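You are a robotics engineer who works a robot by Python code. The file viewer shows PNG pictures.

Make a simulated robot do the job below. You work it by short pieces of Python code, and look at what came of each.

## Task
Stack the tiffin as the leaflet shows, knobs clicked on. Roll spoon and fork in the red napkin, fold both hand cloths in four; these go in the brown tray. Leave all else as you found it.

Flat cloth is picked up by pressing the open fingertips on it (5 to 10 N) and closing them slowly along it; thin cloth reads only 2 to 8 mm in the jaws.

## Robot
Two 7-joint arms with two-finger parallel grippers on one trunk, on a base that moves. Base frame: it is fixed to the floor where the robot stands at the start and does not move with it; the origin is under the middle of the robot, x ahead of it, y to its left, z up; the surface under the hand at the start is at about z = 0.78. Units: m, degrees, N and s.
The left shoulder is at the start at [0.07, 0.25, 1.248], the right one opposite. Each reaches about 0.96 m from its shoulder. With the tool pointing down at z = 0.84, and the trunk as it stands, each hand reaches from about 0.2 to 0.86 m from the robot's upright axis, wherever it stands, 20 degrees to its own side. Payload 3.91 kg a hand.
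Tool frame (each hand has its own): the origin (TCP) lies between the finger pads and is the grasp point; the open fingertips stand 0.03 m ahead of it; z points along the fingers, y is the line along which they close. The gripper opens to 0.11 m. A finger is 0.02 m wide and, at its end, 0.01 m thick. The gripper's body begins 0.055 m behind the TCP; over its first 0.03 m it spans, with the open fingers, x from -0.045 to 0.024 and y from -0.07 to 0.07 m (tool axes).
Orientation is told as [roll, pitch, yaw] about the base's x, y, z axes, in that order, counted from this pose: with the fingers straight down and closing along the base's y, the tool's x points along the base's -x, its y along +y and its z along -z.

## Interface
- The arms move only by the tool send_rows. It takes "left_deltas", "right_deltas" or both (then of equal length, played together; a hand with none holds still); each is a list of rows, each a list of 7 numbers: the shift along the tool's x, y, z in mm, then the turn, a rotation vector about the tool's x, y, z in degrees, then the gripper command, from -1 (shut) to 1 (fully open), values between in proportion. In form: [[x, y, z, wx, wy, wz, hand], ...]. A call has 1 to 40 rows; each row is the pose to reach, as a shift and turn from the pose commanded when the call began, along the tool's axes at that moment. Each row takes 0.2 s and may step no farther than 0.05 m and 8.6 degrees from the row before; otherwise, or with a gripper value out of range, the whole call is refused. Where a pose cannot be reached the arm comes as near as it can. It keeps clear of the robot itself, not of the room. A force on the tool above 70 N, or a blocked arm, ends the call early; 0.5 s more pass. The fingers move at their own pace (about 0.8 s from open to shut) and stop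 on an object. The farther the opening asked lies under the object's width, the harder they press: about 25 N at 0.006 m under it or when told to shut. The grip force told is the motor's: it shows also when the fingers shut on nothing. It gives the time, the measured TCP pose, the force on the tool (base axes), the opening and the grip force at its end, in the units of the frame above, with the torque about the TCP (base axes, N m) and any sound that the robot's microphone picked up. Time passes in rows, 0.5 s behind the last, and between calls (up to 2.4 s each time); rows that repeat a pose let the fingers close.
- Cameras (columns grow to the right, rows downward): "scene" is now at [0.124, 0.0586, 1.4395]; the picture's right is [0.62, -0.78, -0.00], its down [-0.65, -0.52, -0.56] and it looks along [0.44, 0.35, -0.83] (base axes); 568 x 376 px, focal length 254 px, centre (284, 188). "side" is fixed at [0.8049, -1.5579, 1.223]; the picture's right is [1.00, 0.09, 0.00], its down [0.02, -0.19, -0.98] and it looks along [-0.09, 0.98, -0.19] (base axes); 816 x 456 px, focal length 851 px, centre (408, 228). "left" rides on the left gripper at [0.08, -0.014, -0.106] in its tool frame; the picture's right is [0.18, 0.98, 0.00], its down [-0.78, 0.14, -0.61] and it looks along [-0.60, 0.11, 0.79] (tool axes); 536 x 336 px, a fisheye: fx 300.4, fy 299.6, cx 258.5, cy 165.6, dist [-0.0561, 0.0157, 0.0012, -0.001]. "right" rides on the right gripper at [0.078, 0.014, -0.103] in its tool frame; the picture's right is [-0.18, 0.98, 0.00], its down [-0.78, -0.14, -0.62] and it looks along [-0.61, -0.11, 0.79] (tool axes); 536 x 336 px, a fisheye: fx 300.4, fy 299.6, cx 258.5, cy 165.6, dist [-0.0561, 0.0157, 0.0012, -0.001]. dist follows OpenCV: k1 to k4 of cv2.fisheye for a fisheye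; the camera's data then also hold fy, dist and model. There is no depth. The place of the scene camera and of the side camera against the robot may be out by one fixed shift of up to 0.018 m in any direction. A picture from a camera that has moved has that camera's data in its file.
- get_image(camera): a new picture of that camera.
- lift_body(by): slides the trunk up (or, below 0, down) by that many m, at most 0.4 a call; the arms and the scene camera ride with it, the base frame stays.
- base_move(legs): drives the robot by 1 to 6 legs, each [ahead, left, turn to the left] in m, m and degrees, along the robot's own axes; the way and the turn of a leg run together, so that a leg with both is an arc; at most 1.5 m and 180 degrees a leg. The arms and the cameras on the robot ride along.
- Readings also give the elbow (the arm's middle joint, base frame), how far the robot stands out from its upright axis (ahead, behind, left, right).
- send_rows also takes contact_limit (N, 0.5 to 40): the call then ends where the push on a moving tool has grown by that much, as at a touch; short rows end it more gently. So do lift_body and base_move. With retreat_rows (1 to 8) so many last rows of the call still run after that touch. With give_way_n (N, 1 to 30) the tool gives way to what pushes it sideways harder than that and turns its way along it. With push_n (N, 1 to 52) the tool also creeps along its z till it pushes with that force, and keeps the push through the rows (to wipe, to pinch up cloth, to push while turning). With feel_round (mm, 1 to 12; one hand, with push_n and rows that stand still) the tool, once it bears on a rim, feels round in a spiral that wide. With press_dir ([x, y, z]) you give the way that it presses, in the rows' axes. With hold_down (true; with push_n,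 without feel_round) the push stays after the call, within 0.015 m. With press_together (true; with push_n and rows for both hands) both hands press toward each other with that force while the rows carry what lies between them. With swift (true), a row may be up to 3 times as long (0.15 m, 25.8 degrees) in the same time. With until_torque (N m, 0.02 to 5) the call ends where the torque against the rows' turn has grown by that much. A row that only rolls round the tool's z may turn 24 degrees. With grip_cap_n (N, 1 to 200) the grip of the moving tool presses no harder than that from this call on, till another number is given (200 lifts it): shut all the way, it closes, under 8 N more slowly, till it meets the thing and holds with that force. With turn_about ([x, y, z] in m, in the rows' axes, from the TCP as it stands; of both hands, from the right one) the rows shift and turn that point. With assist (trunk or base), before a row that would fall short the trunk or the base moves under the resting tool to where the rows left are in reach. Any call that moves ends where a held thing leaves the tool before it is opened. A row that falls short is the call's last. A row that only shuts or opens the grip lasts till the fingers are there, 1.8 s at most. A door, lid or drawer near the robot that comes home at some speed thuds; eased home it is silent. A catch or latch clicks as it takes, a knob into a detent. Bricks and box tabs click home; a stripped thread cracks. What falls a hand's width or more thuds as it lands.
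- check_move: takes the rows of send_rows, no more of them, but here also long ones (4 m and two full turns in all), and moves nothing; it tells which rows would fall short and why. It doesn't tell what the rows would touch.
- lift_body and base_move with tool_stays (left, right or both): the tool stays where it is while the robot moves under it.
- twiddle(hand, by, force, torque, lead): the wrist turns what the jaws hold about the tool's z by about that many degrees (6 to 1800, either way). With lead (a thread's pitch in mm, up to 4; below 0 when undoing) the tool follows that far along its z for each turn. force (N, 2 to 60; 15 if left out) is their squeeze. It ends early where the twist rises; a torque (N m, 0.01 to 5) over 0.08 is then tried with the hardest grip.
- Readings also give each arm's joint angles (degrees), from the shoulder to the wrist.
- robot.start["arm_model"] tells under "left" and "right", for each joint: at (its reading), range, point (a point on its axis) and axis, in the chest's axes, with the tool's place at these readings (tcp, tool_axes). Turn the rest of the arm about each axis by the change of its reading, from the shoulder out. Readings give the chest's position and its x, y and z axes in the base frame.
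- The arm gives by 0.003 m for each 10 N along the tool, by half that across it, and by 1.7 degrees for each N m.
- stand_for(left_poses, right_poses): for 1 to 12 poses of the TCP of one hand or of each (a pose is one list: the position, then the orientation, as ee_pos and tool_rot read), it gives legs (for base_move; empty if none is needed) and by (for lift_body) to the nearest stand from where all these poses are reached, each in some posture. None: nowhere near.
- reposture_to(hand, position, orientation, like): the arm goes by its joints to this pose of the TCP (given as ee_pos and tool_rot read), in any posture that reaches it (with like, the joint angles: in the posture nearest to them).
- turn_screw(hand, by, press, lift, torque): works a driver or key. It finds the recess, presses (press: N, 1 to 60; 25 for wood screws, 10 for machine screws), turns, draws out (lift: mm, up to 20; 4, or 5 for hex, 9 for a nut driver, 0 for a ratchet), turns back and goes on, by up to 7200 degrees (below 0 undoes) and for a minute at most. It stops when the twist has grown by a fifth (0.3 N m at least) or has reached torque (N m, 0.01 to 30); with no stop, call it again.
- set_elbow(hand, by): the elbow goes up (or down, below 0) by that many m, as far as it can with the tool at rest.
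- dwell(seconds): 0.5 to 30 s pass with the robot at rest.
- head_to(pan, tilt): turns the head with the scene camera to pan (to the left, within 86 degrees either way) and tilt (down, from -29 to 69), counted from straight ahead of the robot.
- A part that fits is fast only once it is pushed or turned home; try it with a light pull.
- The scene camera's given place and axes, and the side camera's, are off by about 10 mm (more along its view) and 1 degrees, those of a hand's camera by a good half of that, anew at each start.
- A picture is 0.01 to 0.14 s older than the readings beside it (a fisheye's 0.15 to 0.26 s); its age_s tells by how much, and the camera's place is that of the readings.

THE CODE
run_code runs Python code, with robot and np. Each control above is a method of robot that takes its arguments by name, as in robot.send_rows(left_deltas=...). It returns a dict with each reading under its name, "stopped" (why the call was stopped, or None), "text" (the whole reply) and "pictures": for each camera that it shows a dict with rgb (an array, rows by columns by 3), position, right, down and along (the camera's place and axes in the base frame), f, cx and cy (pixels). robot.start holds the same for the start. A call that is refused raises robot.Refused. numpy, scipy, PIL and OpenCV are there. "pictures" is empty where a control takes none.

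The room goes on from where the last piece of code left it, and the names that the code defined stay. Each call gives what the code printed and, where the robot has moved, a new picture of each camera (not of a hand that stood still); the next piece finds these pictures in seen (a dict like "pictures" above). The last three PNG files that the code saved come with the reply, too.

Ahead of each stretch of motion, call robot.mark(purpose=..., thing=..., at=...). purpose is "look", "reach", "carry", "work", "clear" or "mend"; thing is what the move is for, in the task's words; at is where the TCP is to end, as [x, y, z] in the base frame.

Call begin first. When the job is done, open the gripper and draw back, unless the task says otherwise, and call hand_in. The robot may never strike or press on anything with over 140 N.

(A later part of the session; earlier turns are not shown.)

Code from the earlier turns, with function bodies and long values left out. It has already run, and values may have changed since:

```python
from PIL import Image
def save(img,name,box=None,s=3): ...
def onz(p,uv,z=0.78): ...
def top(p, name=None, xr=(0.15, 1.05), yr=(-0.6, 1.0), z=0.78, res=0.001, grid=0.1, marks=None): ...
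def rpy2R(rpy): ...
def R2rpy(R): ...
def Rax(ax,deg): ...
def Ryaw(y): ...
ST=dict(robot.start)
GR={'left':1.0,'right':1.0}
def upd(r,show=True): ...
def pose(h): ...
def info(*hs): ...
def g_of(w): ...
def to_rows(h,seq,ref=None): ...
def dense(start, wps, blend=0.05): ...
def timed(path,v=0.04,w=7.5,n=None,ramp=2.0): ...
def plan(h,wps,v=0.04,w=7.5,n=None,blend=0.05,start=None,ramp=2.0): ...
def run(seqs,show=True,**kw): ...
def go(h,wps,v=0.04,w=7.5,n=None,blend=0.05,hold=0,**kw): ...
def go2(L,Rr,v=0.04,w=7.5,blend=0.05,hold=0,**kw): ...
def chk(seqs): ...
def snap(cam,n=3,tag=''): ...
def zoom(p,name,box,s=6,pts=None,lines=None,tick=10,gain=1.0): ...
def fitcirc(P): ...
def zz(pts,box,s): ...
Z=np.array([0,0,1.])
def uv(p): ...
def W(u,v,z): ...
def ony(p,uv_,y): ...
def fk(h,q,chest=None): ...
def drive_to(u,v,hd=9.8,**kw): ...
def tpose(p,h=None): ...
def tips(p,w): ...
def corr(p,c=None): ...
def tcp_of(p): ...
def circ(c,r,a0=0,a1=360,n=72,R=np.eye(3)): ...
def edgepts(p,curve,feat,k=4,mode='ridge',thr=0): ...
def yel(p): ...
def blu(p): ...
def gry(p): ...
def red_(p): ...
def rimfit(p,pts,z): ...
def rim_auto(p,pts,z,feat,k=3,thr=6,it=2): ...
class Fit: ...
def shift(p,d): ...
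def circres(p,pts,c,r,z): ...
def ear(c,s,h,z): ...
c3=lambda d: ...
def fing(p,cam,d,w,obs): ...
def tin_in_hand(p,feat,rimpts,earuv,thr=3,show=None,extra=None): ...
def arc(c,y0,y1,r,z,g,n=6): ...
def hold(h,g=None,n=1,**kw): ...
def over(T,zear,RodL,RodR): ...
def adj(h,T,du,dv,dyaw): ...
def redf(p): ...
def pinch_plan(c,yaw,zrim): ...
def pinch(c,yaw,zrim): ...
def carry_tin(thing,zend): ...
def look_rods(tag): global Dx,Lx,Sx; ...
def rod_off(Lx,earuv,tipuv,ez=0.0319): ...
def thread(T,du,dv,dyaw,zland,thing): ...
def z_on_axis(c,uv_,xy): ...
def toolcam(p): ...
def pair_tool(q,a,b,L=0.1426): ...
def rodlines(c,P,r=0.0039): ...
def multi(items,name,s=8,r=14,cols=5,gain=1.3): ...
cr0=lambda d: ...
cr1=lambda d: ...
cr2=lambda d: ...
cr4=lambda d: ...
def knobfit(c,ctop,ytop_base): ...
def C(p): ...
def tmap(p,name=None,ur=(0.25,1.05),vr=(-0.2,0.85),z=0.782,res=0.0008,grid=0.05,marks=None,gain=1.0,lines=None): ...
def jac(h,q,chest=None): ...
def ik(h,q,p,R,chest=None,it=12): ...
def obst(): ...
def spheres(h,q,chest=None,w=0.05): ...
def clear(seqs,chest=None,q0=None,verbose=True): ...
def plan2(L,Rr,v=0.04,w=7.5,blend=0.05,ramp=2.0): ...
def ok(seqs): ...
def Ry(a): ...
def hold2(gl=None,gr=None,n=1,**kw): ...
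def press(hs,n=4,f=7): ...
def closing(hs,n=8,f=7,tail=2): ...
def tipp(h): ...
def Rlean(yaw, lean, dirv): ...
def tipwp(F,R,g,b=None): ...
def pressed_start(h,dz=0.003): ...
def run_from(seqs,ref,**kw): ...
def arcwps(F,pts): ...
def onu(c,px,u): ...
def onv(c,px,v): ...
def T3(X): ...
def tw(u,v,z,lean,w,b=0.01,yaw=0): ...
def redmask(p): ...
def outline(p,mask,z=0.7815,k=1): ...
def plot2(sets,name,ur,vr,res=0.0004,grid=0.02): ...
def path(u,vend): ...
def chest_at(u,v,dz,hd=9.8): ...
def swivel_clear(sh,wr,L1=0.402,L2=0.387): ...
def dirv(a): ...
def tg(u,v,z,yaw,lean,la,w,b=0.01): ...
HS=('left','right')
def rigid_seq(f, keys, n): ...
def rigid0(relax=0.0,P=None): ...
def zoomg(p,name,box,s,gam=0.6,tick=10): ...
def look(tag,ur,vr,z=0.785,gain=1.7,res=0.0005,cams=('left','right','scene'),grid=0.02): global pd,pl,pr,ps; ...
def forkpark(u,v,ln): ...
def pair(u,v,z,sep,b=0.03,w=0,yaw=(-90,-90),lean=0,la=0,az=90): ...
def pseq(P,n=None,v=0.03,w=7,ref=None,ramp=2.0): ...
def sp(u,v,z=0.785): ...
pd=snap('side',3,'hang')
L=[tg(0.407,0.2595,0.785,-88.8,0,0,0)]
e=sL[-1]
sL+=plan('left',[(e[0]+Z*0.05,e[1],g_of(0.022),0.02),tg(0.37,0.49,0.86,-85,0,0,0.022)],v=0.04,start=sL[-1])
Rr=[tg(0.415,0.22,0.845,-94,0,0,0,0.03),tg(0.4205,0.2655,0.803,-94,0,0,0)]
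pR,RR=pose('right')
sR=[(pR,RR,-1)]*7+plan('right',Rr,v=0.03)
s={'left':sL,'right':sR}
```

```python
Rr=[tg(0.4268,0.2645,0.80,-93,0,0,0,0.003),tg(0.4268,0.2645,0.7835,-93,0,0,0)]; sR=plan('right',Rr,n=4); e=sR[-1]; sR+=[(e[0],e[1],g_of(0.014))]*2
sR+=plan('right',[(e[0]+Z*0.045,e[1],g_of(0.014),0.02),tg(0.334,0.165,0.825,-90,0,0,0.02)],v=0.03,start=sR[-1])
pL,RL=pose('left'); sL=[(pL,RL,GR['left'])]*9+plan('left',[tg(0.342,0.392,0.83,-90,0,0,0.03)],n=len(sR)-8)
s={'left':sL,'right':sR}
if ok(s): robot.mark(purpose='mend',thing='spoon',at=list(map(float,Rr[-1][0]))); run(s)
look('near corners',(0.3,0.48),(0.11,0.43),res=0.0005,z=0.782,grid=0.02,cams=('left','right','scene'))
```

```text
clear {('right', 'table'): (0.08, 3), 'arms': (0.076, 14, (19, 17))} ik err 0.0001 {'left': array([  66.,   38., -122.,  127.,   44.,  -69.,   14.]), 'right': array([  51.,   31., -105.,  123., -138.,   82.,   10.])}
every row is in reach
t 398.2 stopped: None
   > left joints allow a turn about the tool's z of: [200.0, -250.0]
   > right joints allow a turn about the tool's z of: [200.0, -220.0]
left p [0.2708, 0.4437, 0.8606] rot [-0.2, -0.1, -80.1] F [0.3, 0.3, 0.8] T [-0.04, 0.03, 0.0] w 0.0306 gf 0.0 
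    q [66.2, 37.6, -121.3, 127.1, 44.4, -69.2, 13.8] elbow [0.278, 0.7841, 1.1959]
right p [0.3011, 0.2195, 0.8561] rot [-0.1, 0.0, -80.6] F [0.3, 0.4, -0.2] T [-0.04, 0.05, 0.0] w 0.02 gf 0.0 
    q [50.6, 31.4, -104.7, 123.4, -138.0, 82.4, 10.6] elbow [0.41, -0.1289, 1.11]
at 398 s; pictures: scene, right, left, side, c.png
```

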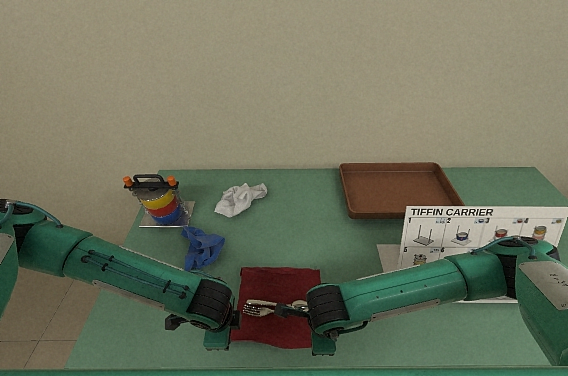

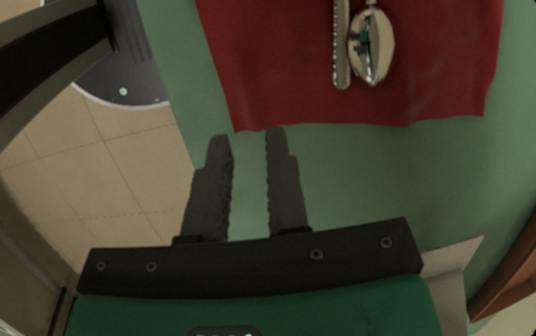

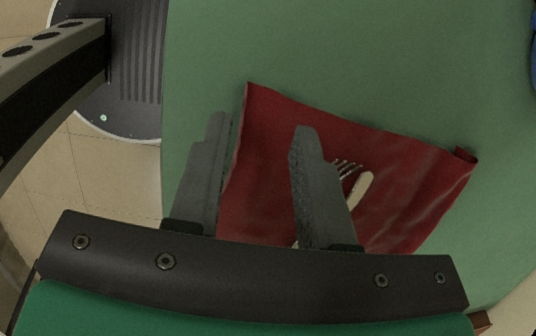

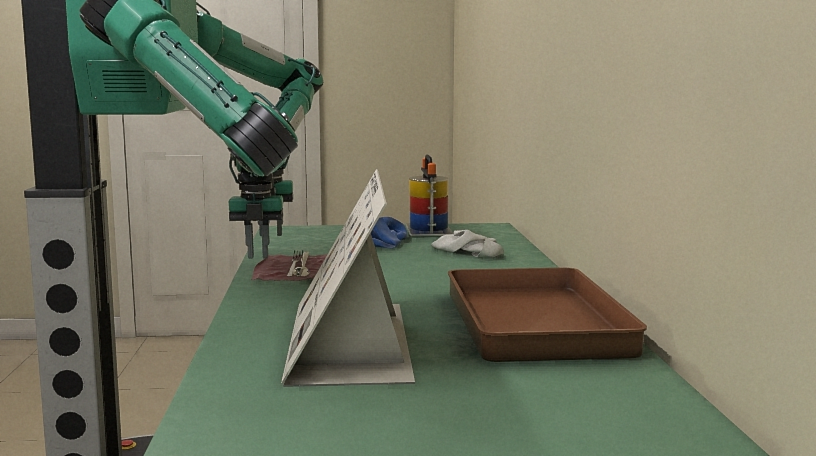

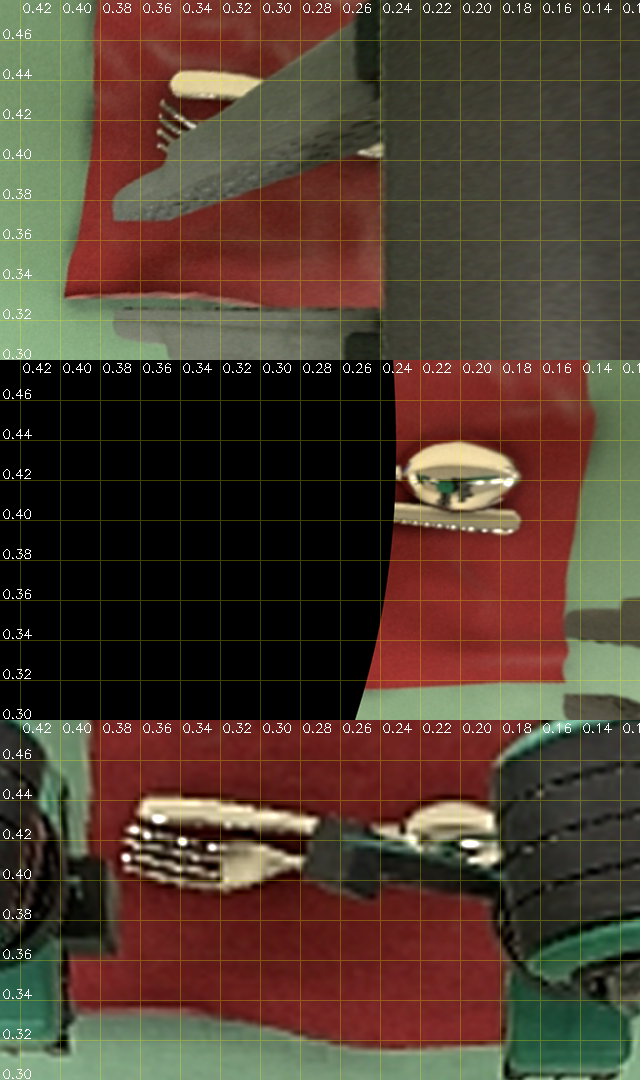

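```python
L=[tg(0.3345,0.386,0.80,-90,0,0,0.024,0.01),tg(0.3345,0.386,0.7835,-90,0,0,0.024)]
Rr=[tg(0.3315,0.158,0.80,-90,0,0,0.02,0.01),tg(0.3315,0.158,0.7835,-90,0,0,0.02)]
s=plan2(L,Rr,v=0.02,ramp=1.5)
if ok(s):
    robot.mark(purpose='reach',thing='red napkin',at=list(map(float,Rr[-1][0]))); run(s,show=False); press(HS,3); closing(HS,6)
pl=snap('left',2); pr=snap('right',2)
im=np.hstack([pl['rgb'][:260,150:450],pr['rgb'][:260,150:450]]); save(np.clip(im*1.8,0,255).astype(np.uint8),'b.png',s=2.6)
```

```text
clear {('left', 'table'): (0.08, 3), ('right', 'table'): (0.08, 3), 'arms': (0.076, 0, (19, 17))} ik err 0.0001 {'left': array([  62.,   35., -123.,  121.,   40.,  -66.,   14.]), 'right': array([  48.,   31., -107.,  118., -141.,   78.,    8.])}
every row is in reach
t 400.2 stopped: None
   > left joints allow a turn about the tool's z of: [200.0, -250.0]
   > right joints allow a turn about the tool's z of: [200.0, -210.0]
left p [0.2633, 0.4376, 0.8104] rot [-0.1, -0.1, -80.1] F [0.8, 2.2, 8.3] T [-0.03, -0.09, 0.02] w 0.0256 gf 0.6 
    q [60.8, 35.4, -122.3, 120.9, 39.7, -66.2, 14.0] elbow [0.273, 0.7701, 1.1638]
right p [0.2995, 0.2128, 0.81] rot [-0.1, 0.1, -80.1] F [1.4, -1.6, 11.3] T [-0.09, 0.09, 0.0] w 0.02 gf 0.1 
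    q [48.2, 31.3, -107.4, 117.9, -141.5, 77.1, 8.7] elbow [0.4001, -0.13, 1.098]
t 403.4 stopped: None
   > left joints allow a turn about the tool's z of: [210.0, -250.0]
   > right joints allow a turn about the tool's z of: [200.0, -210.0]
left p [0.263, 0.4371, 0.8105] rot [0.2, 0.0, -80.4] F [0.9, -0.5, 6.0] T [-0.09, 0.0, -0.01] w 0.0016 gf 25.6 
    q [60.7, 35.3, -122.2, 121.0, 39.3, -66.6, 14.1] elbow [0.2731, 0.7699, 1.1629]
right p [0.2994, 0.2127, 0.8101] rot [0.0, 0.2, -79.8] F [0.4, 0.8, 6.9] T [-0.05, 0.08, 0.0] w 0.0018 gf 24.8 
    q [48.2, 31.4, -107.4, 118.1, -141.7, 77.1, 8.5] elbow [0.4002, -0.1311, 1.0979]
at 404 s; pictures: scene, right, left, side, b.png
```

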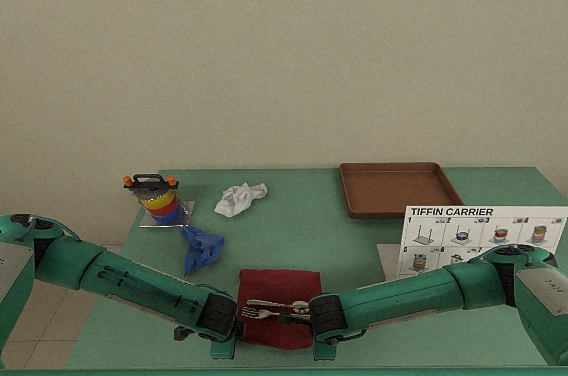

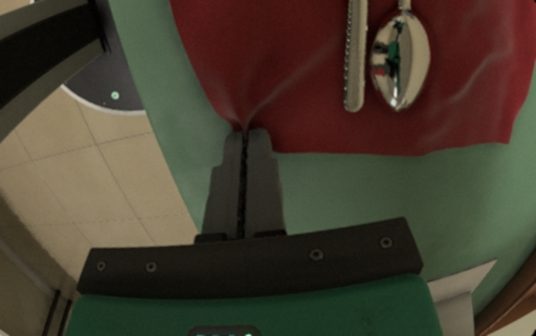

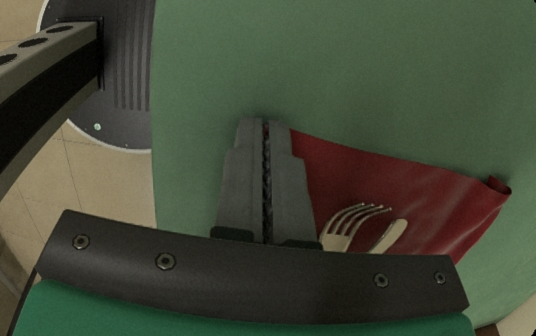

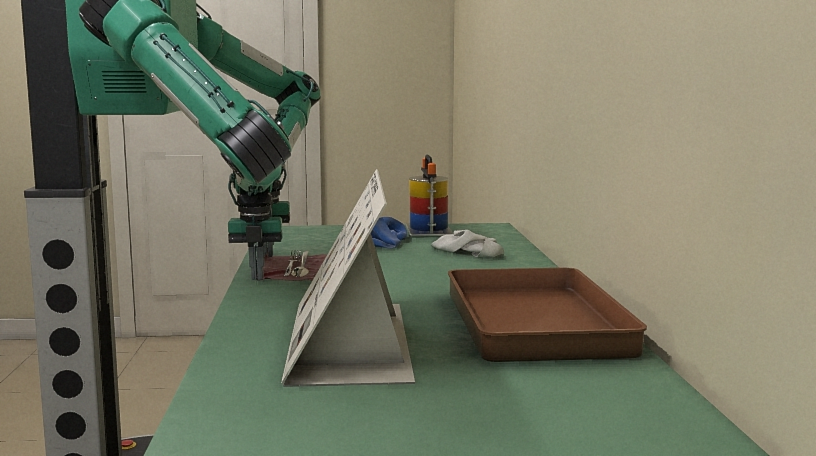

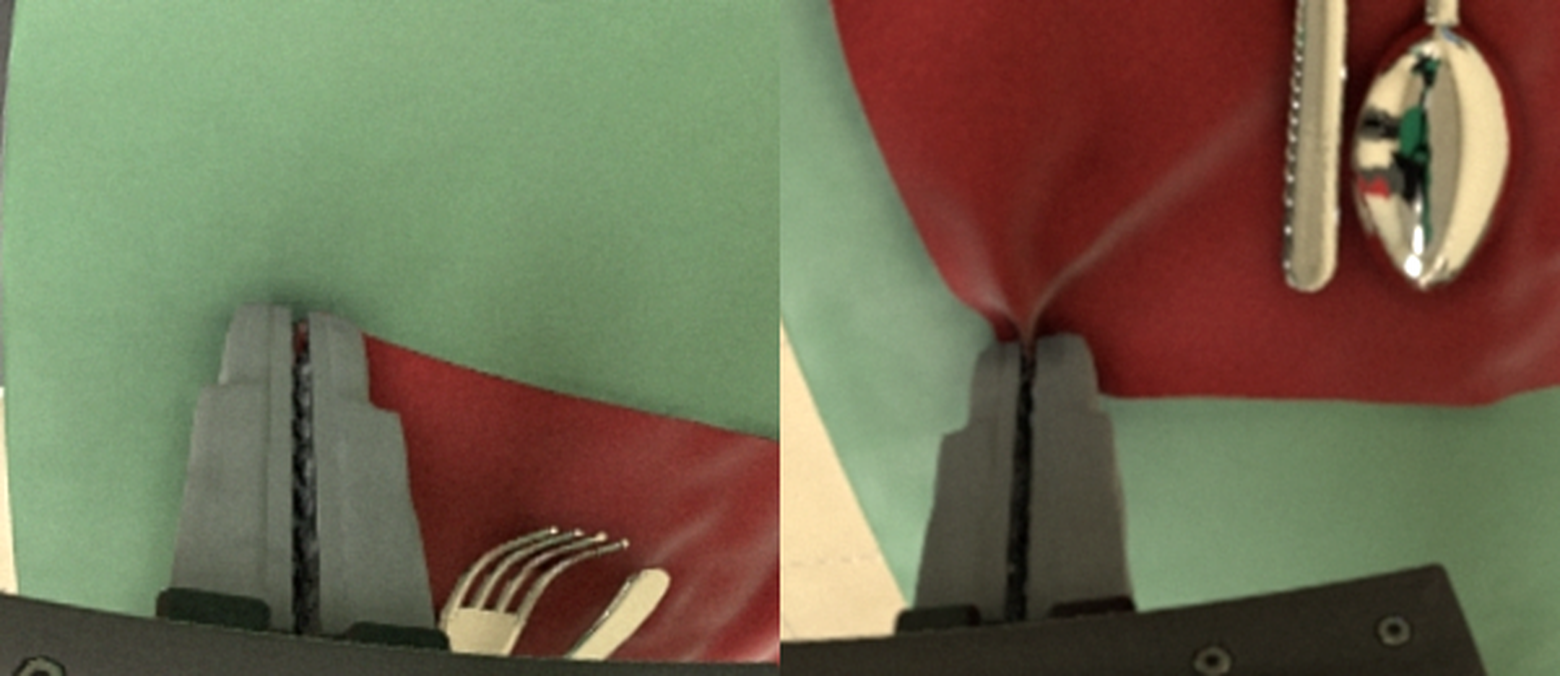

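```python
cr=C(pr); print(T3(onz(cr,(345,95),0.783)),T3(onz(cr,(431,60),0.785)),T3(onz(cr,(397,112),0.783)))
ref={h:pressed_start(h,0.002) for h in HS}; vm=0.2715
P=[pair(0.337,vm,0.795,0.228,0.008),pair(0.365,vm,0.826,0.228,0.015),pair(0.41,vm,0.828,0.228,0.015),pair(0.44,vm-0.001,0.808,0.226,0.008),pair(0.447,vm-0.002,0.791,0.223)]
s=pseq(P,n=12,ref=ref)
if ok(s): robot.mark(purpose='work',thing='red napkin',at=list(map(float,P[-1]['right'][0]))); run_from(s,ref)
look('A over3',(0.35,0.55),(0.11,0.43),res=0.0005,z=0.79,grid=0.02,cams=('left','right','scene'))
zoomg(pd,'a.png',(270,235,335,290),14,0.6,5)
```

```text
[0.3869 0.1831 0.783 ] [0.4372 0.2012 0.785 ] [0.4183 0.1694 0.783 ]
clear {('left', 'table'): (0.079, 0), ('right', 'table'): (0.078, 0), 'arms': (0.073, 11, (19, 17))} ik err 0.0002 {'left': array([  68.,   33., -118.,  109.,   55.,  -61.,   -1.]), 'right': array([  55.,   30., -102.,  106., -129.,   73.,   -5.])}
every row is in reach
t 406.3 stopped: None
   > left joints allow a turn about the tool's z of: [190.0, -250.0]
   > right joints allow a turn about the tool's z of: [210.0, -190.0]
left p [0.3762, 0.4517, 0.8211] rot [-0.3, 0.1, -80.0] F [0.3, 0.4, 0.7] T [-0.07, 0.04, 0.0] w 0.0016 gf 25.1 
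    q [67.6, 33.6, -117.4, 109.4, 55.4, -61.9, -0.4] elbow [0.3, 0.7641, 1.1979]
right p [0.4134, 0.231, 0.8201] rot [0.0, -0.3, -80.2] F [0.3, 0.2, -0.1] T [0.0, 0.08, 0.0] w 0.0018 gf 24.7 
    q [54.6, 30.5, -101.2, 106.9, -129.5, 73.9, -4.4] elbow [0.4269, -0.12, 1.128]
at 409 s; pictures: scene, right, left, side, c.png, a.png
```

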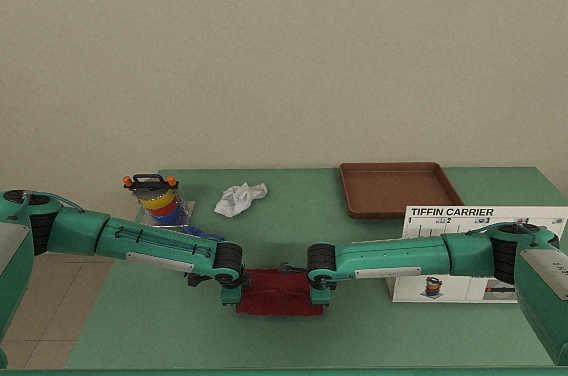

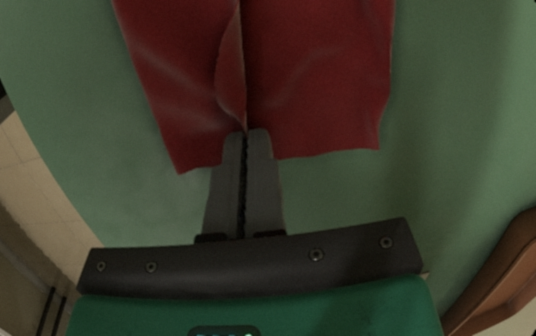

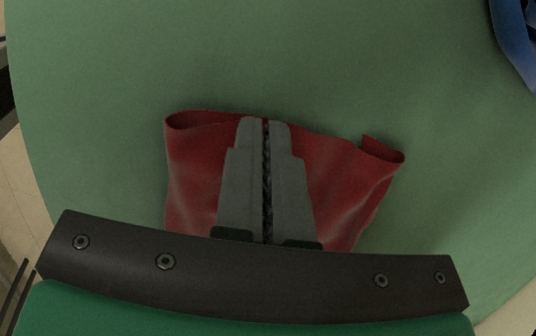

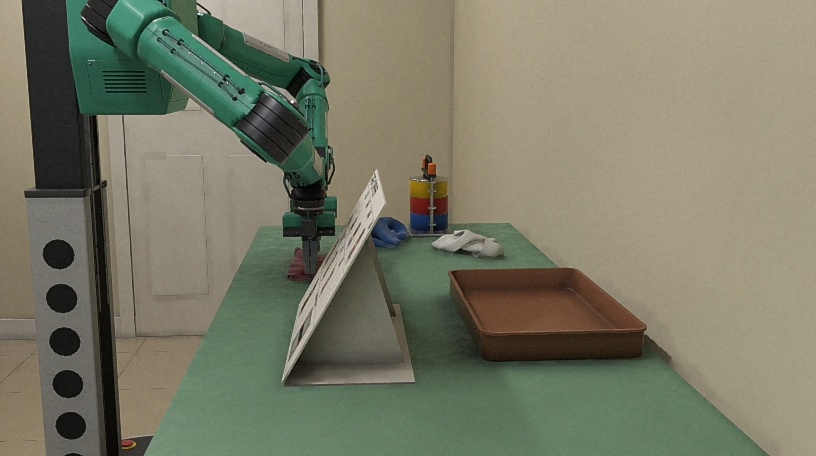

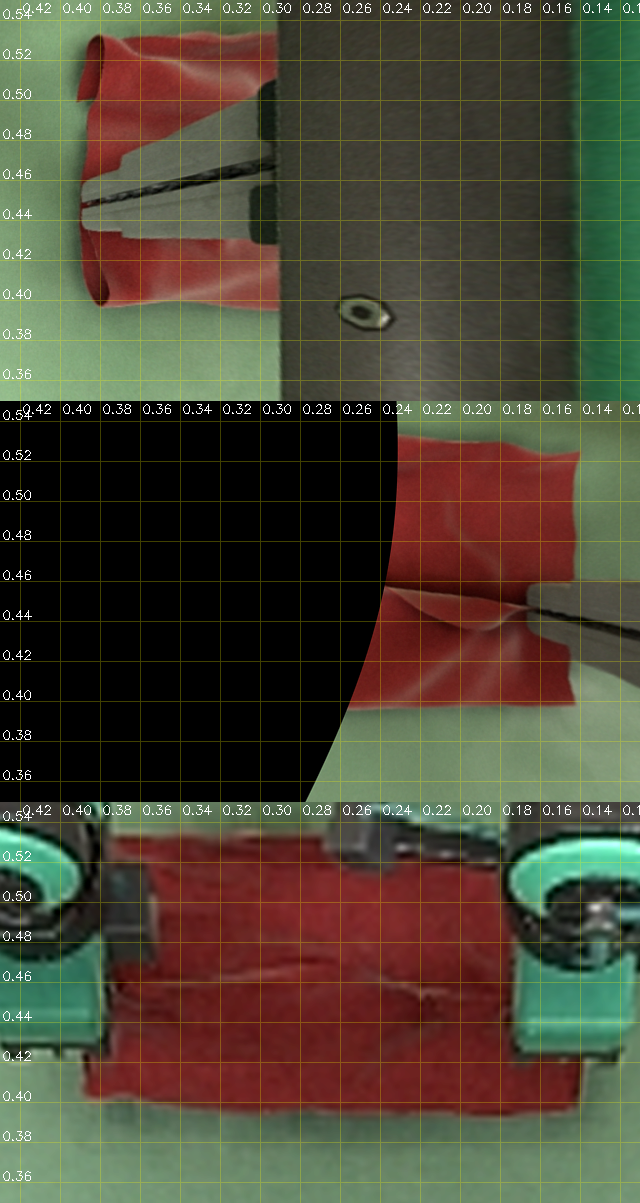

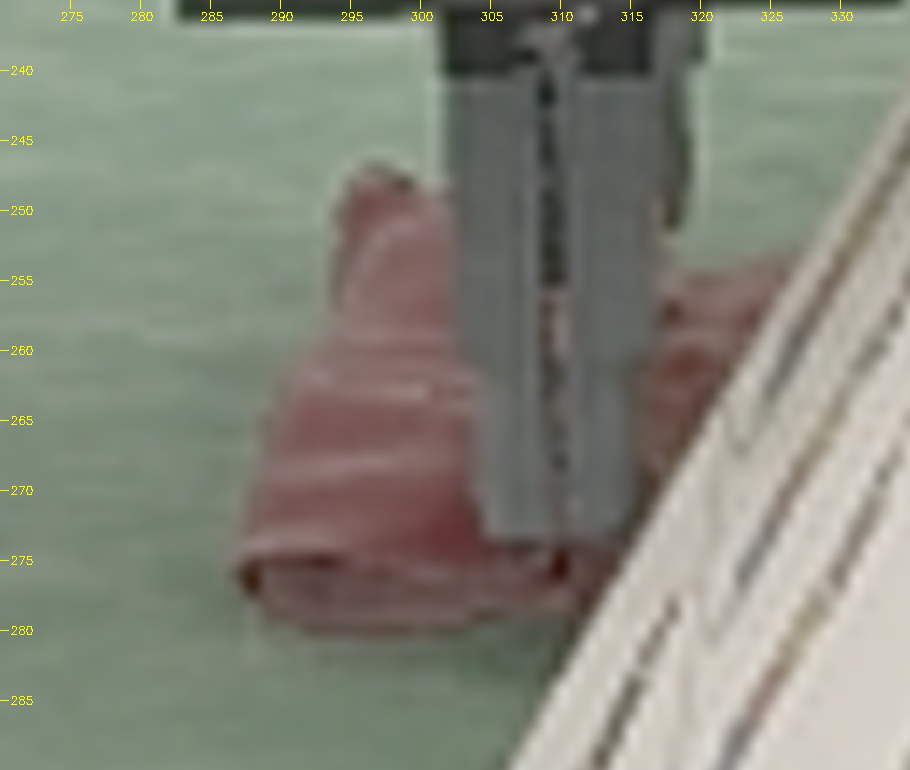

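```python
vm=0.2695
P=[pair(0.449,vm,0.786,0.223,0,w=0.0),pair(0.456,vm,0.7855,0.223,0.002,w=0.015),pair(0.470,vm,0.7865,0.223,0.004,w=0.016),pair(0.478,vm,0.815,0.223,0.01,w=0.02),pair(0.518,0.264,0.818,0.224,w=0.02)]
s=pseq(P,v=0.014,ramp=1)
if ok(s): robot.mark(purpose='work',thing='red napkin',at=list(map(float,P[2]['right'][0]))); run(s)
look('A rel3',(0.37,0.57),(0.11,0.43),res=0.0005,z=0.784,grid=0.02,cams=('left','right','scene'))
```

```text
clear {('left', 'table'): (0.082, 0), ('right', 'table'): (0.082, 0), 'arms': (0.073, 0, (19, 17))} ik err 0.0002 {'left': array([  72.,   32., -115.,  102.,   65.,  -61.,  -10.]), 'right': array([  60.,   30.,  -98.,  100., -121.,   74.,  -13.])}
every row is in reach
t 415.0 stopped: None
   > left joints allow a turn about the tool's z of: [170.0, -250.0]
   > right joints allow a turn about the tool's z of: [220.0, -170.0]
left p [0.4462, 0.4595, 0.8474] rot [0.1, 0.1, -80.0] F [0.1, 0.3, 0.3] T [-0.05, 0.0, 0.0] w 0.0186 gf 0.1 
    q [72.1, 31.8, -114.7, 102.5, 64.7, -61.8, -9.3] elbow [0.3179, 0.755, 1.2231]
right p [0.4844, 0.2373, 0.8481] rot [-0.1, 0.2, -80.2] F [0.2, 0.4, 0.0] T [-0.05, 0.03, -0.02] w 0.0188 gf 0.1 
    q [59.7, 30.1, -98.1, 100.6, -121.3, 73.2, -12.8] elbow [0.446, -0.1139, 1.1561]
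at 415 s; pictures: scene, right, left, side, c.png
```

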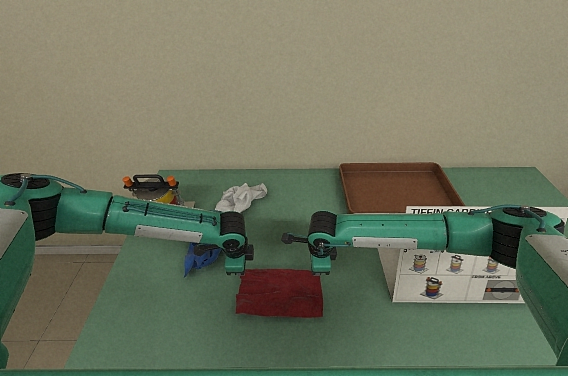

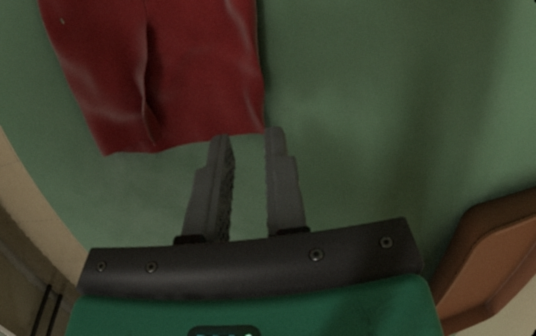

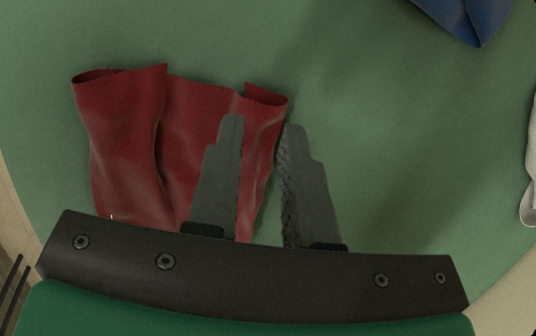

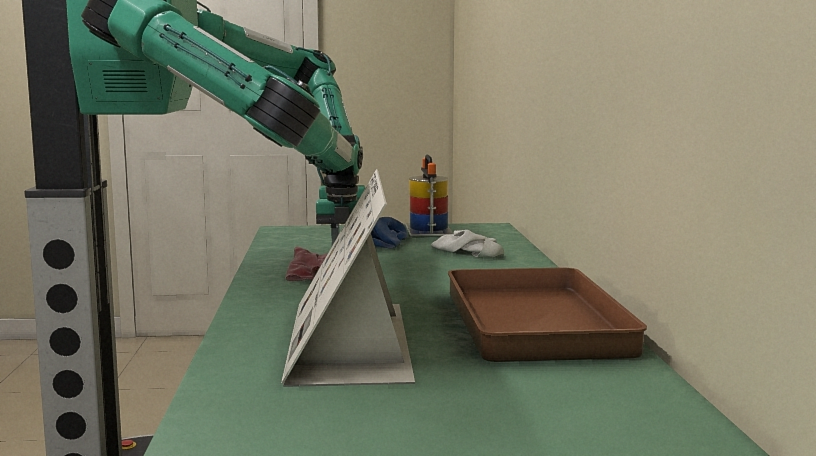

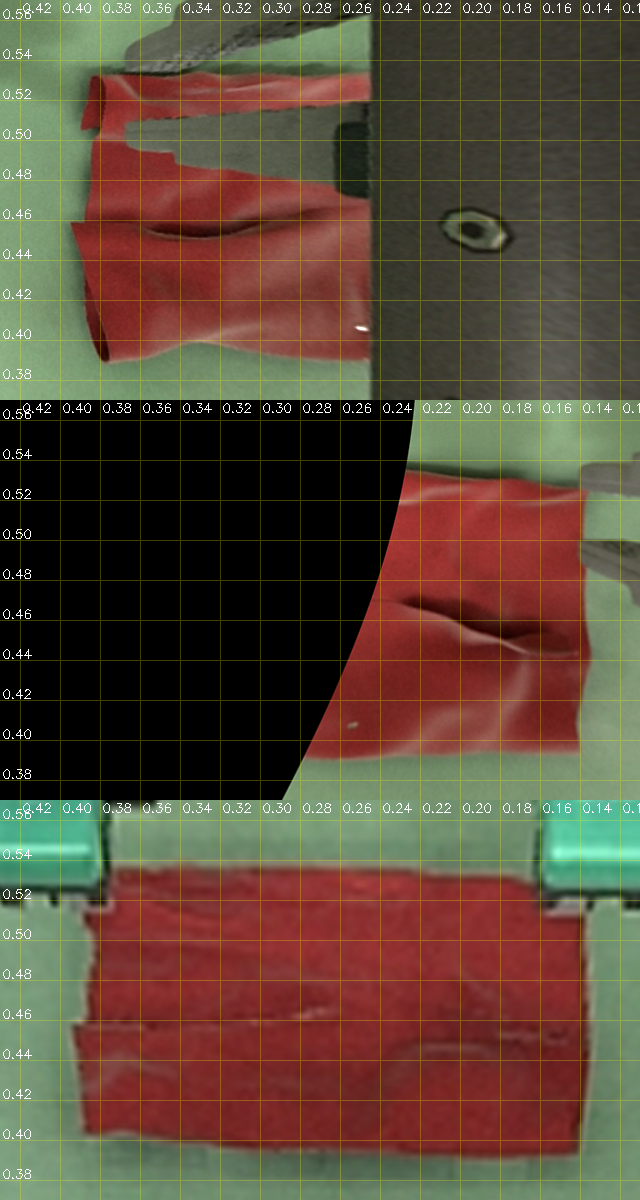

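```python
L=[tg(0.5195,0.375,0.7845,-90,0,0,0.02)]; Rr=[tg(0.5125,0.1505,0.7845,-90,0,0,0.02)]
s=plan2(L,Rr,v=0.02,ramp=1.5)
robot.mark(purpose='reach',thing='red napkin',at=list(map(float,Rr[-1][0]))); run(s,show=False); press(HS,3); closing(HS,6)
pl=snap('left',2); pr=snap('right',2)
im=np.hstack([pl['rgb'][:260,30:330],pr['rgb'][:260,30:330]]); save(np.clip(im*1.8,0,255).astype(np.uint8),'b.png',s=2.6)
print(T3(tipp('left')),T3(tipp('right')))
```

```text
t 417.3 stopped: None
   > left joints allow a turn about the tool's z of: [170.0, -250.0]
   > right joints allow a turn about the tool's z of: [220.0, -170.0]
left p [0.4482, 0.4576, 0.809] rot [0.0, 0.1, -80.5] F [0.5, 1.0, 4.7] T [-0.01, 0.06, 0.01] w 0.0186 gf 0.0 
    q [68.5, 29.7, -115.1, 97.2, 62.9, -59.1, -11.0] elbow [0.3181, 0.743, 1.1991]
right p [0.4797, 0.2363, 0.8088] rot [0.1, -0.2, -80.2] F [1.1, -0.5, 4.9] T [-0.03, 0.09, 0.0] w 0.0188 gf 0.0 
    q [56.7, 28.6, -99.5, 96.4, -124.2, 70.2, -13.3] elbow [0.438, -0.1059, 1.1369]
t 424.0 stopped: None
   > left joints allow a turn about the tool's z of: [170.0, -250.0]
   > right joints allow a turn about the tool's z of: [220.0, -170.0]
left p [0.4486, 0.4573, 0.8091] rot [0.3, -0.3, -80.6] F [1.5, 0.3, 6.5] T [-0.09, -0.02, -0.01] w 0.002 gf 23.0 
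    q [68.4, 29.9, -115.0, 97.3, 62.6, -58.7, -11.0] elbow [0.3171, 0.744, 1.1989]
right p [0.4798, 0.2364, 0.8088] rot [0.0, 0.1, -80.4] F [0.1, 0.4, 7.0] T [-0.02, 0.09, -0.02] w 0.0018 gf 13.3 
    q [56.6, 28.7, -99.3, 96.4, -124.0, 70.0, -13.3] elbow [0.4371, -0.1072, 1.1368]
[0.52   0.3741 0.7791] [0.513  0.1513 0.7788]
at 424 s; pictures: scene, right, left, side, b.png
```

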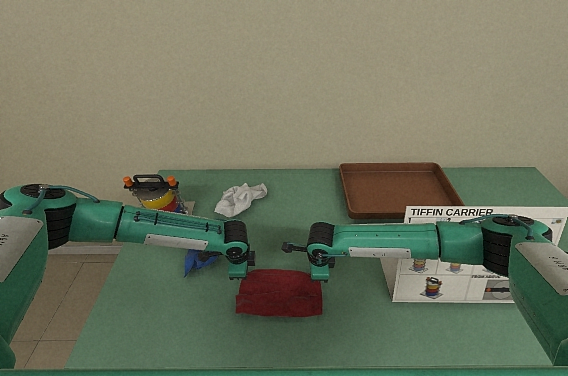

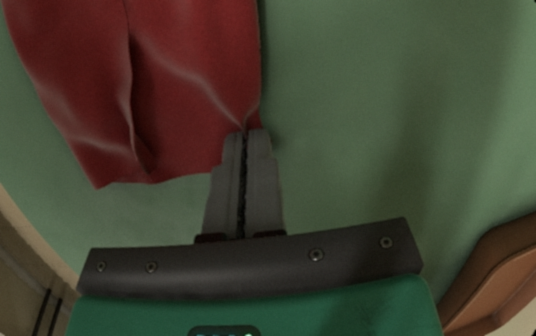

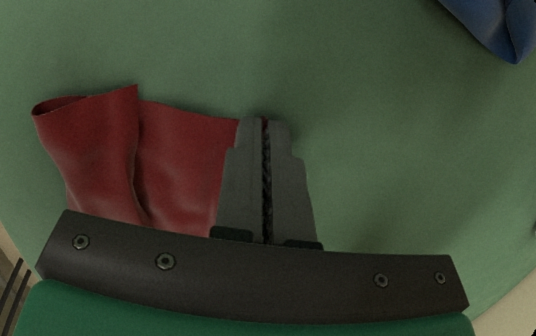

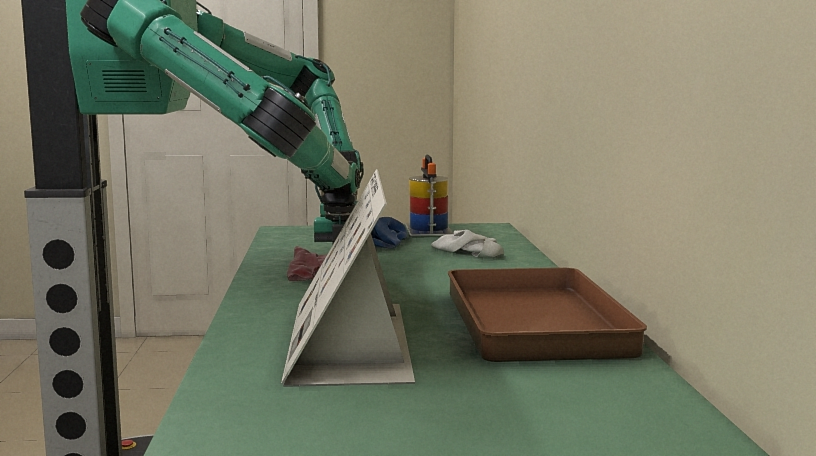

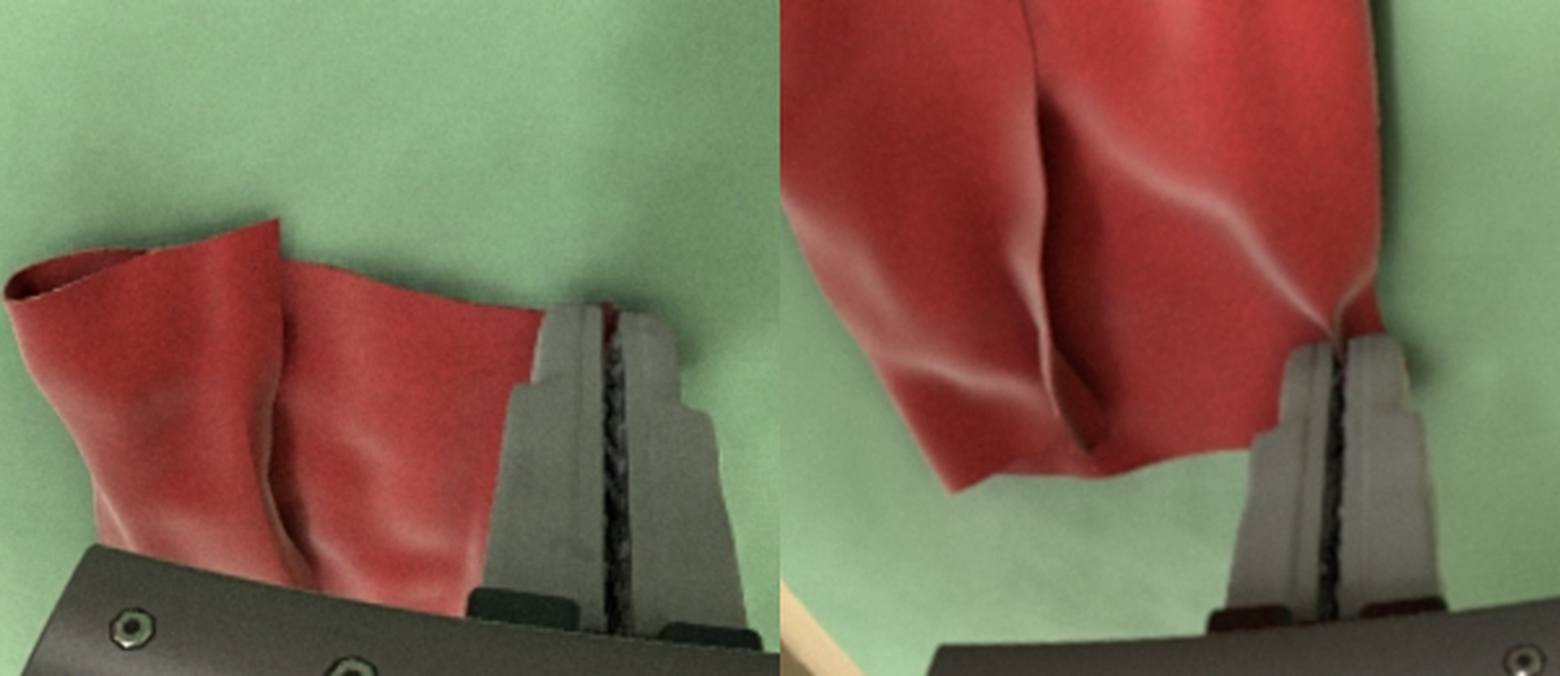

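```python
ref={h:pressed_start(h,0.002) for h in HS}; vm=0.263
P=[pair(0.513,vm,0.795,0.223,0.008,az=88),pair(0.485,vm,0.832,0.223,0.018,az=88),pair(0.43,vm,0.836,0.223,0.018,az=89),pair(0.393,vm,0.812,0.223,0.008,az=91),pair(0.384,vm,0.790,0.221,az=91)]
s=pseq(P,n=13,ref=ref)
if ok(s): robot.mark(purpose='work',thing='red napkin',at=list(map(float,P[-1]['right'][0]))); run_from(s,ref)
look('B over3',(0.32,0.50),(0.11,0.43),res=0.0005,z=0.79,grid=0.02,cams=('left','right','scene'))
zoomg(pd,'a.png',(270,235,335,290),14,0.6,5)
```

```text
clear {('left', 'table'): (0.078, 0), ('right', 'leaflet'): (0.093, 0, 10), ('right', 'table'): (0.077, 0), 'arms': (0.071, 12, (19, 17))} ik err 0.0002 {'left': array([  64.,   34., -119.,  116.,   47.,  -65.,    8.]), 'right': array([  52.,   32., -104.,  114., -135.,   75.,    2.])}
every row is in reach
t 427.2 stopped: None
   > left joints allow a turn about the tool's z of: [200.0, -250.0]
   > right joints allow a turn about the tool's z of: [210.0, -200.0]
left p [0.3122, 0.4337, 0.8196] rot [-0.3, 0.1, -80.1] F [0.4, 0.3, 0.7] T [-0.08, 0.03, 0.0] w 0.0018 gf 22.4 
    q [64.0, 33.7, -119.3, 116.8, 47.1, -65.4, 8.8] elbow [0.2891, 0.7631, 1.178]
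right p [0.3542, 0.2156, 0.8198] rot [-0.1, -0.5, -80.4] F [0.3, 0.5, -0.3] T [-0.03, 0.04, -0.01] w 0.0018 gf 13.5 
    q [51.3, 32.2, -103.5, 114.3, -135.4, 76.4, 2.5] elbow [0.4118, -0.1339, 1.1149]
at 427 s; pictures: scene, right, left, side, c.png, a.png
```

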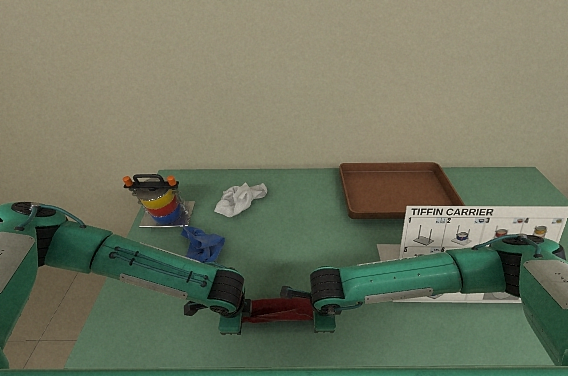

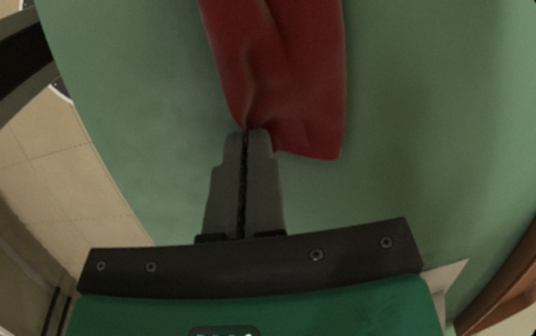

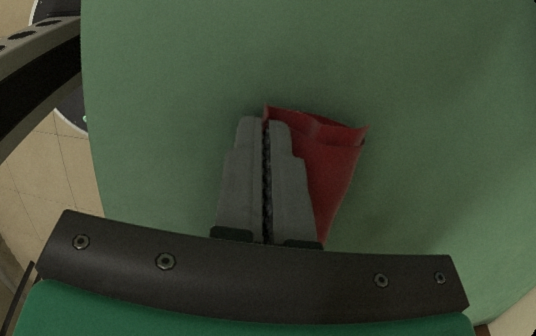

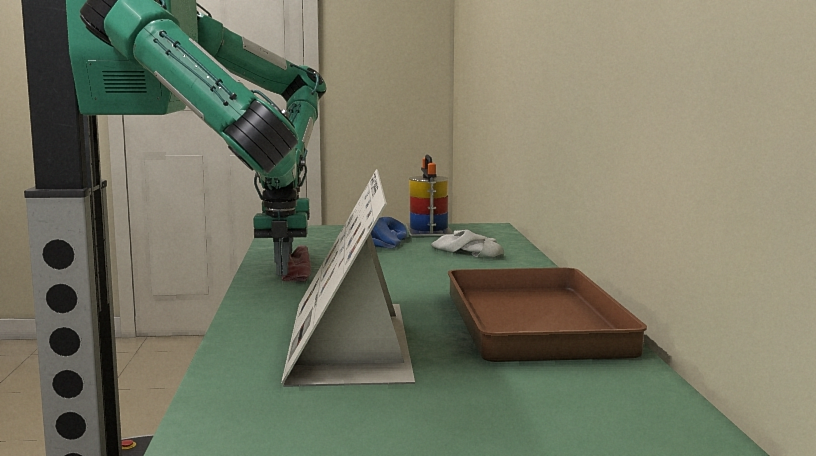

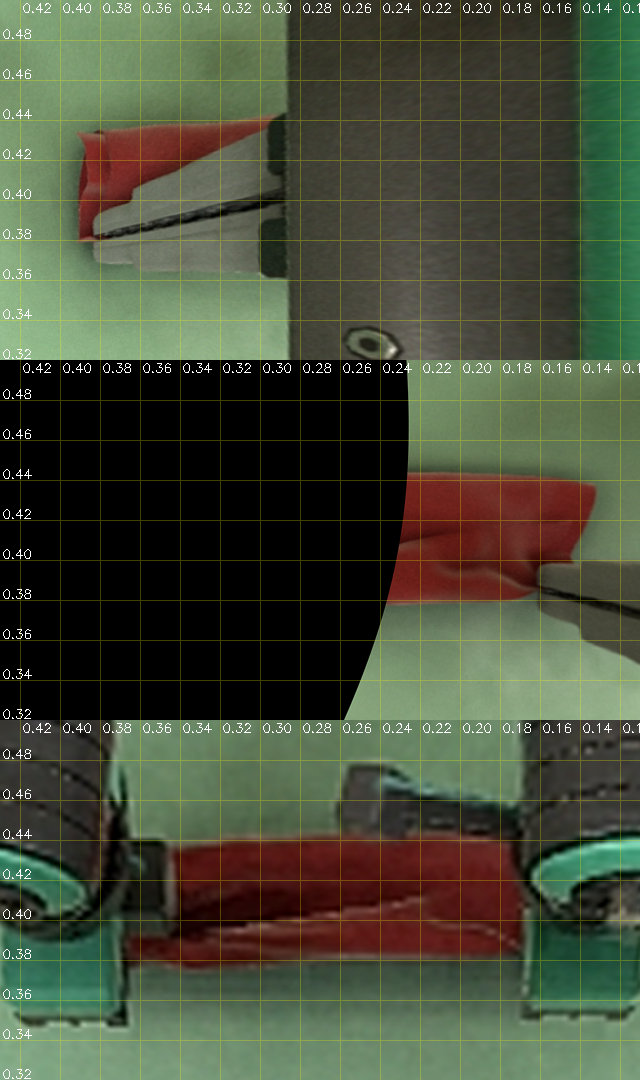

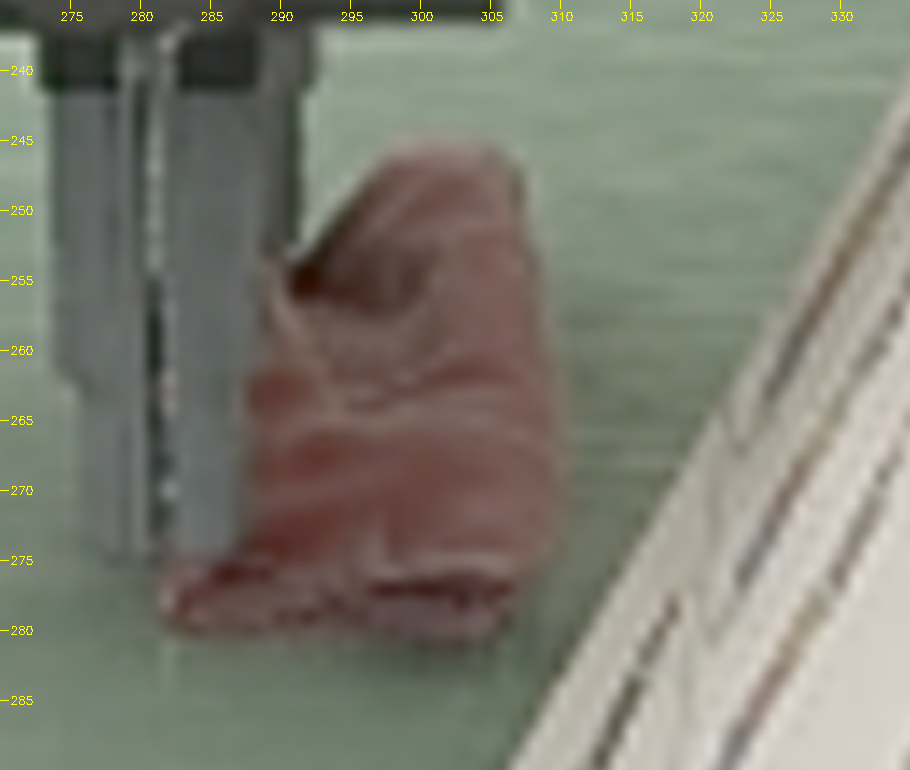

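```python
import inspect
look('n2a',(0.28,0.50),(0.08,0.44),z=0.79,cams=('left','right','scene'))
info()
print(T3(tipp('left')),T3(tipp('right')))
Image.fromarray(np.hstack([pl['rgb'],pr['rgb']]).astype(np.uint8)).resize((2144,672),Image.LANCZOS).save('a.png')
Image.fromarray(pd['rgb'].astype(np.uint8)).resize((1632,912),Image.LANCZOS).save('b.png')
```

```text
left p [0.3122, 0.4337, 0.8196] rot [-0.3, 0.1, -80.1] F [0.4, 0.3, 0.7] T [-0.08, 0.03, 0.0] w 0.0018 gf 22.4 
    q [64.0, 33.7, -119.3, 116.8, 47.1, -65.4, 8.8] elbow [0.2891, 0.7631, 1.178]
right p [0.3542, 0.2156, 0.8198] rot [-0.1, -0.5, -80.4] F [0.3, 0.5, -0.3] T [-0.03, 0.04, -0.01] w 0.0018 gf 13.5 
    q [51.3, 32.2, -103.5, 114.3, -135.4, 76.4, 2.5] elbow [0.4118, -0.1339, 1.1149]
[0.3813 0.3743 0.7896] [0.3857 0.1519 0.7898]
at 427 s; pictures: c.png, b.png
```

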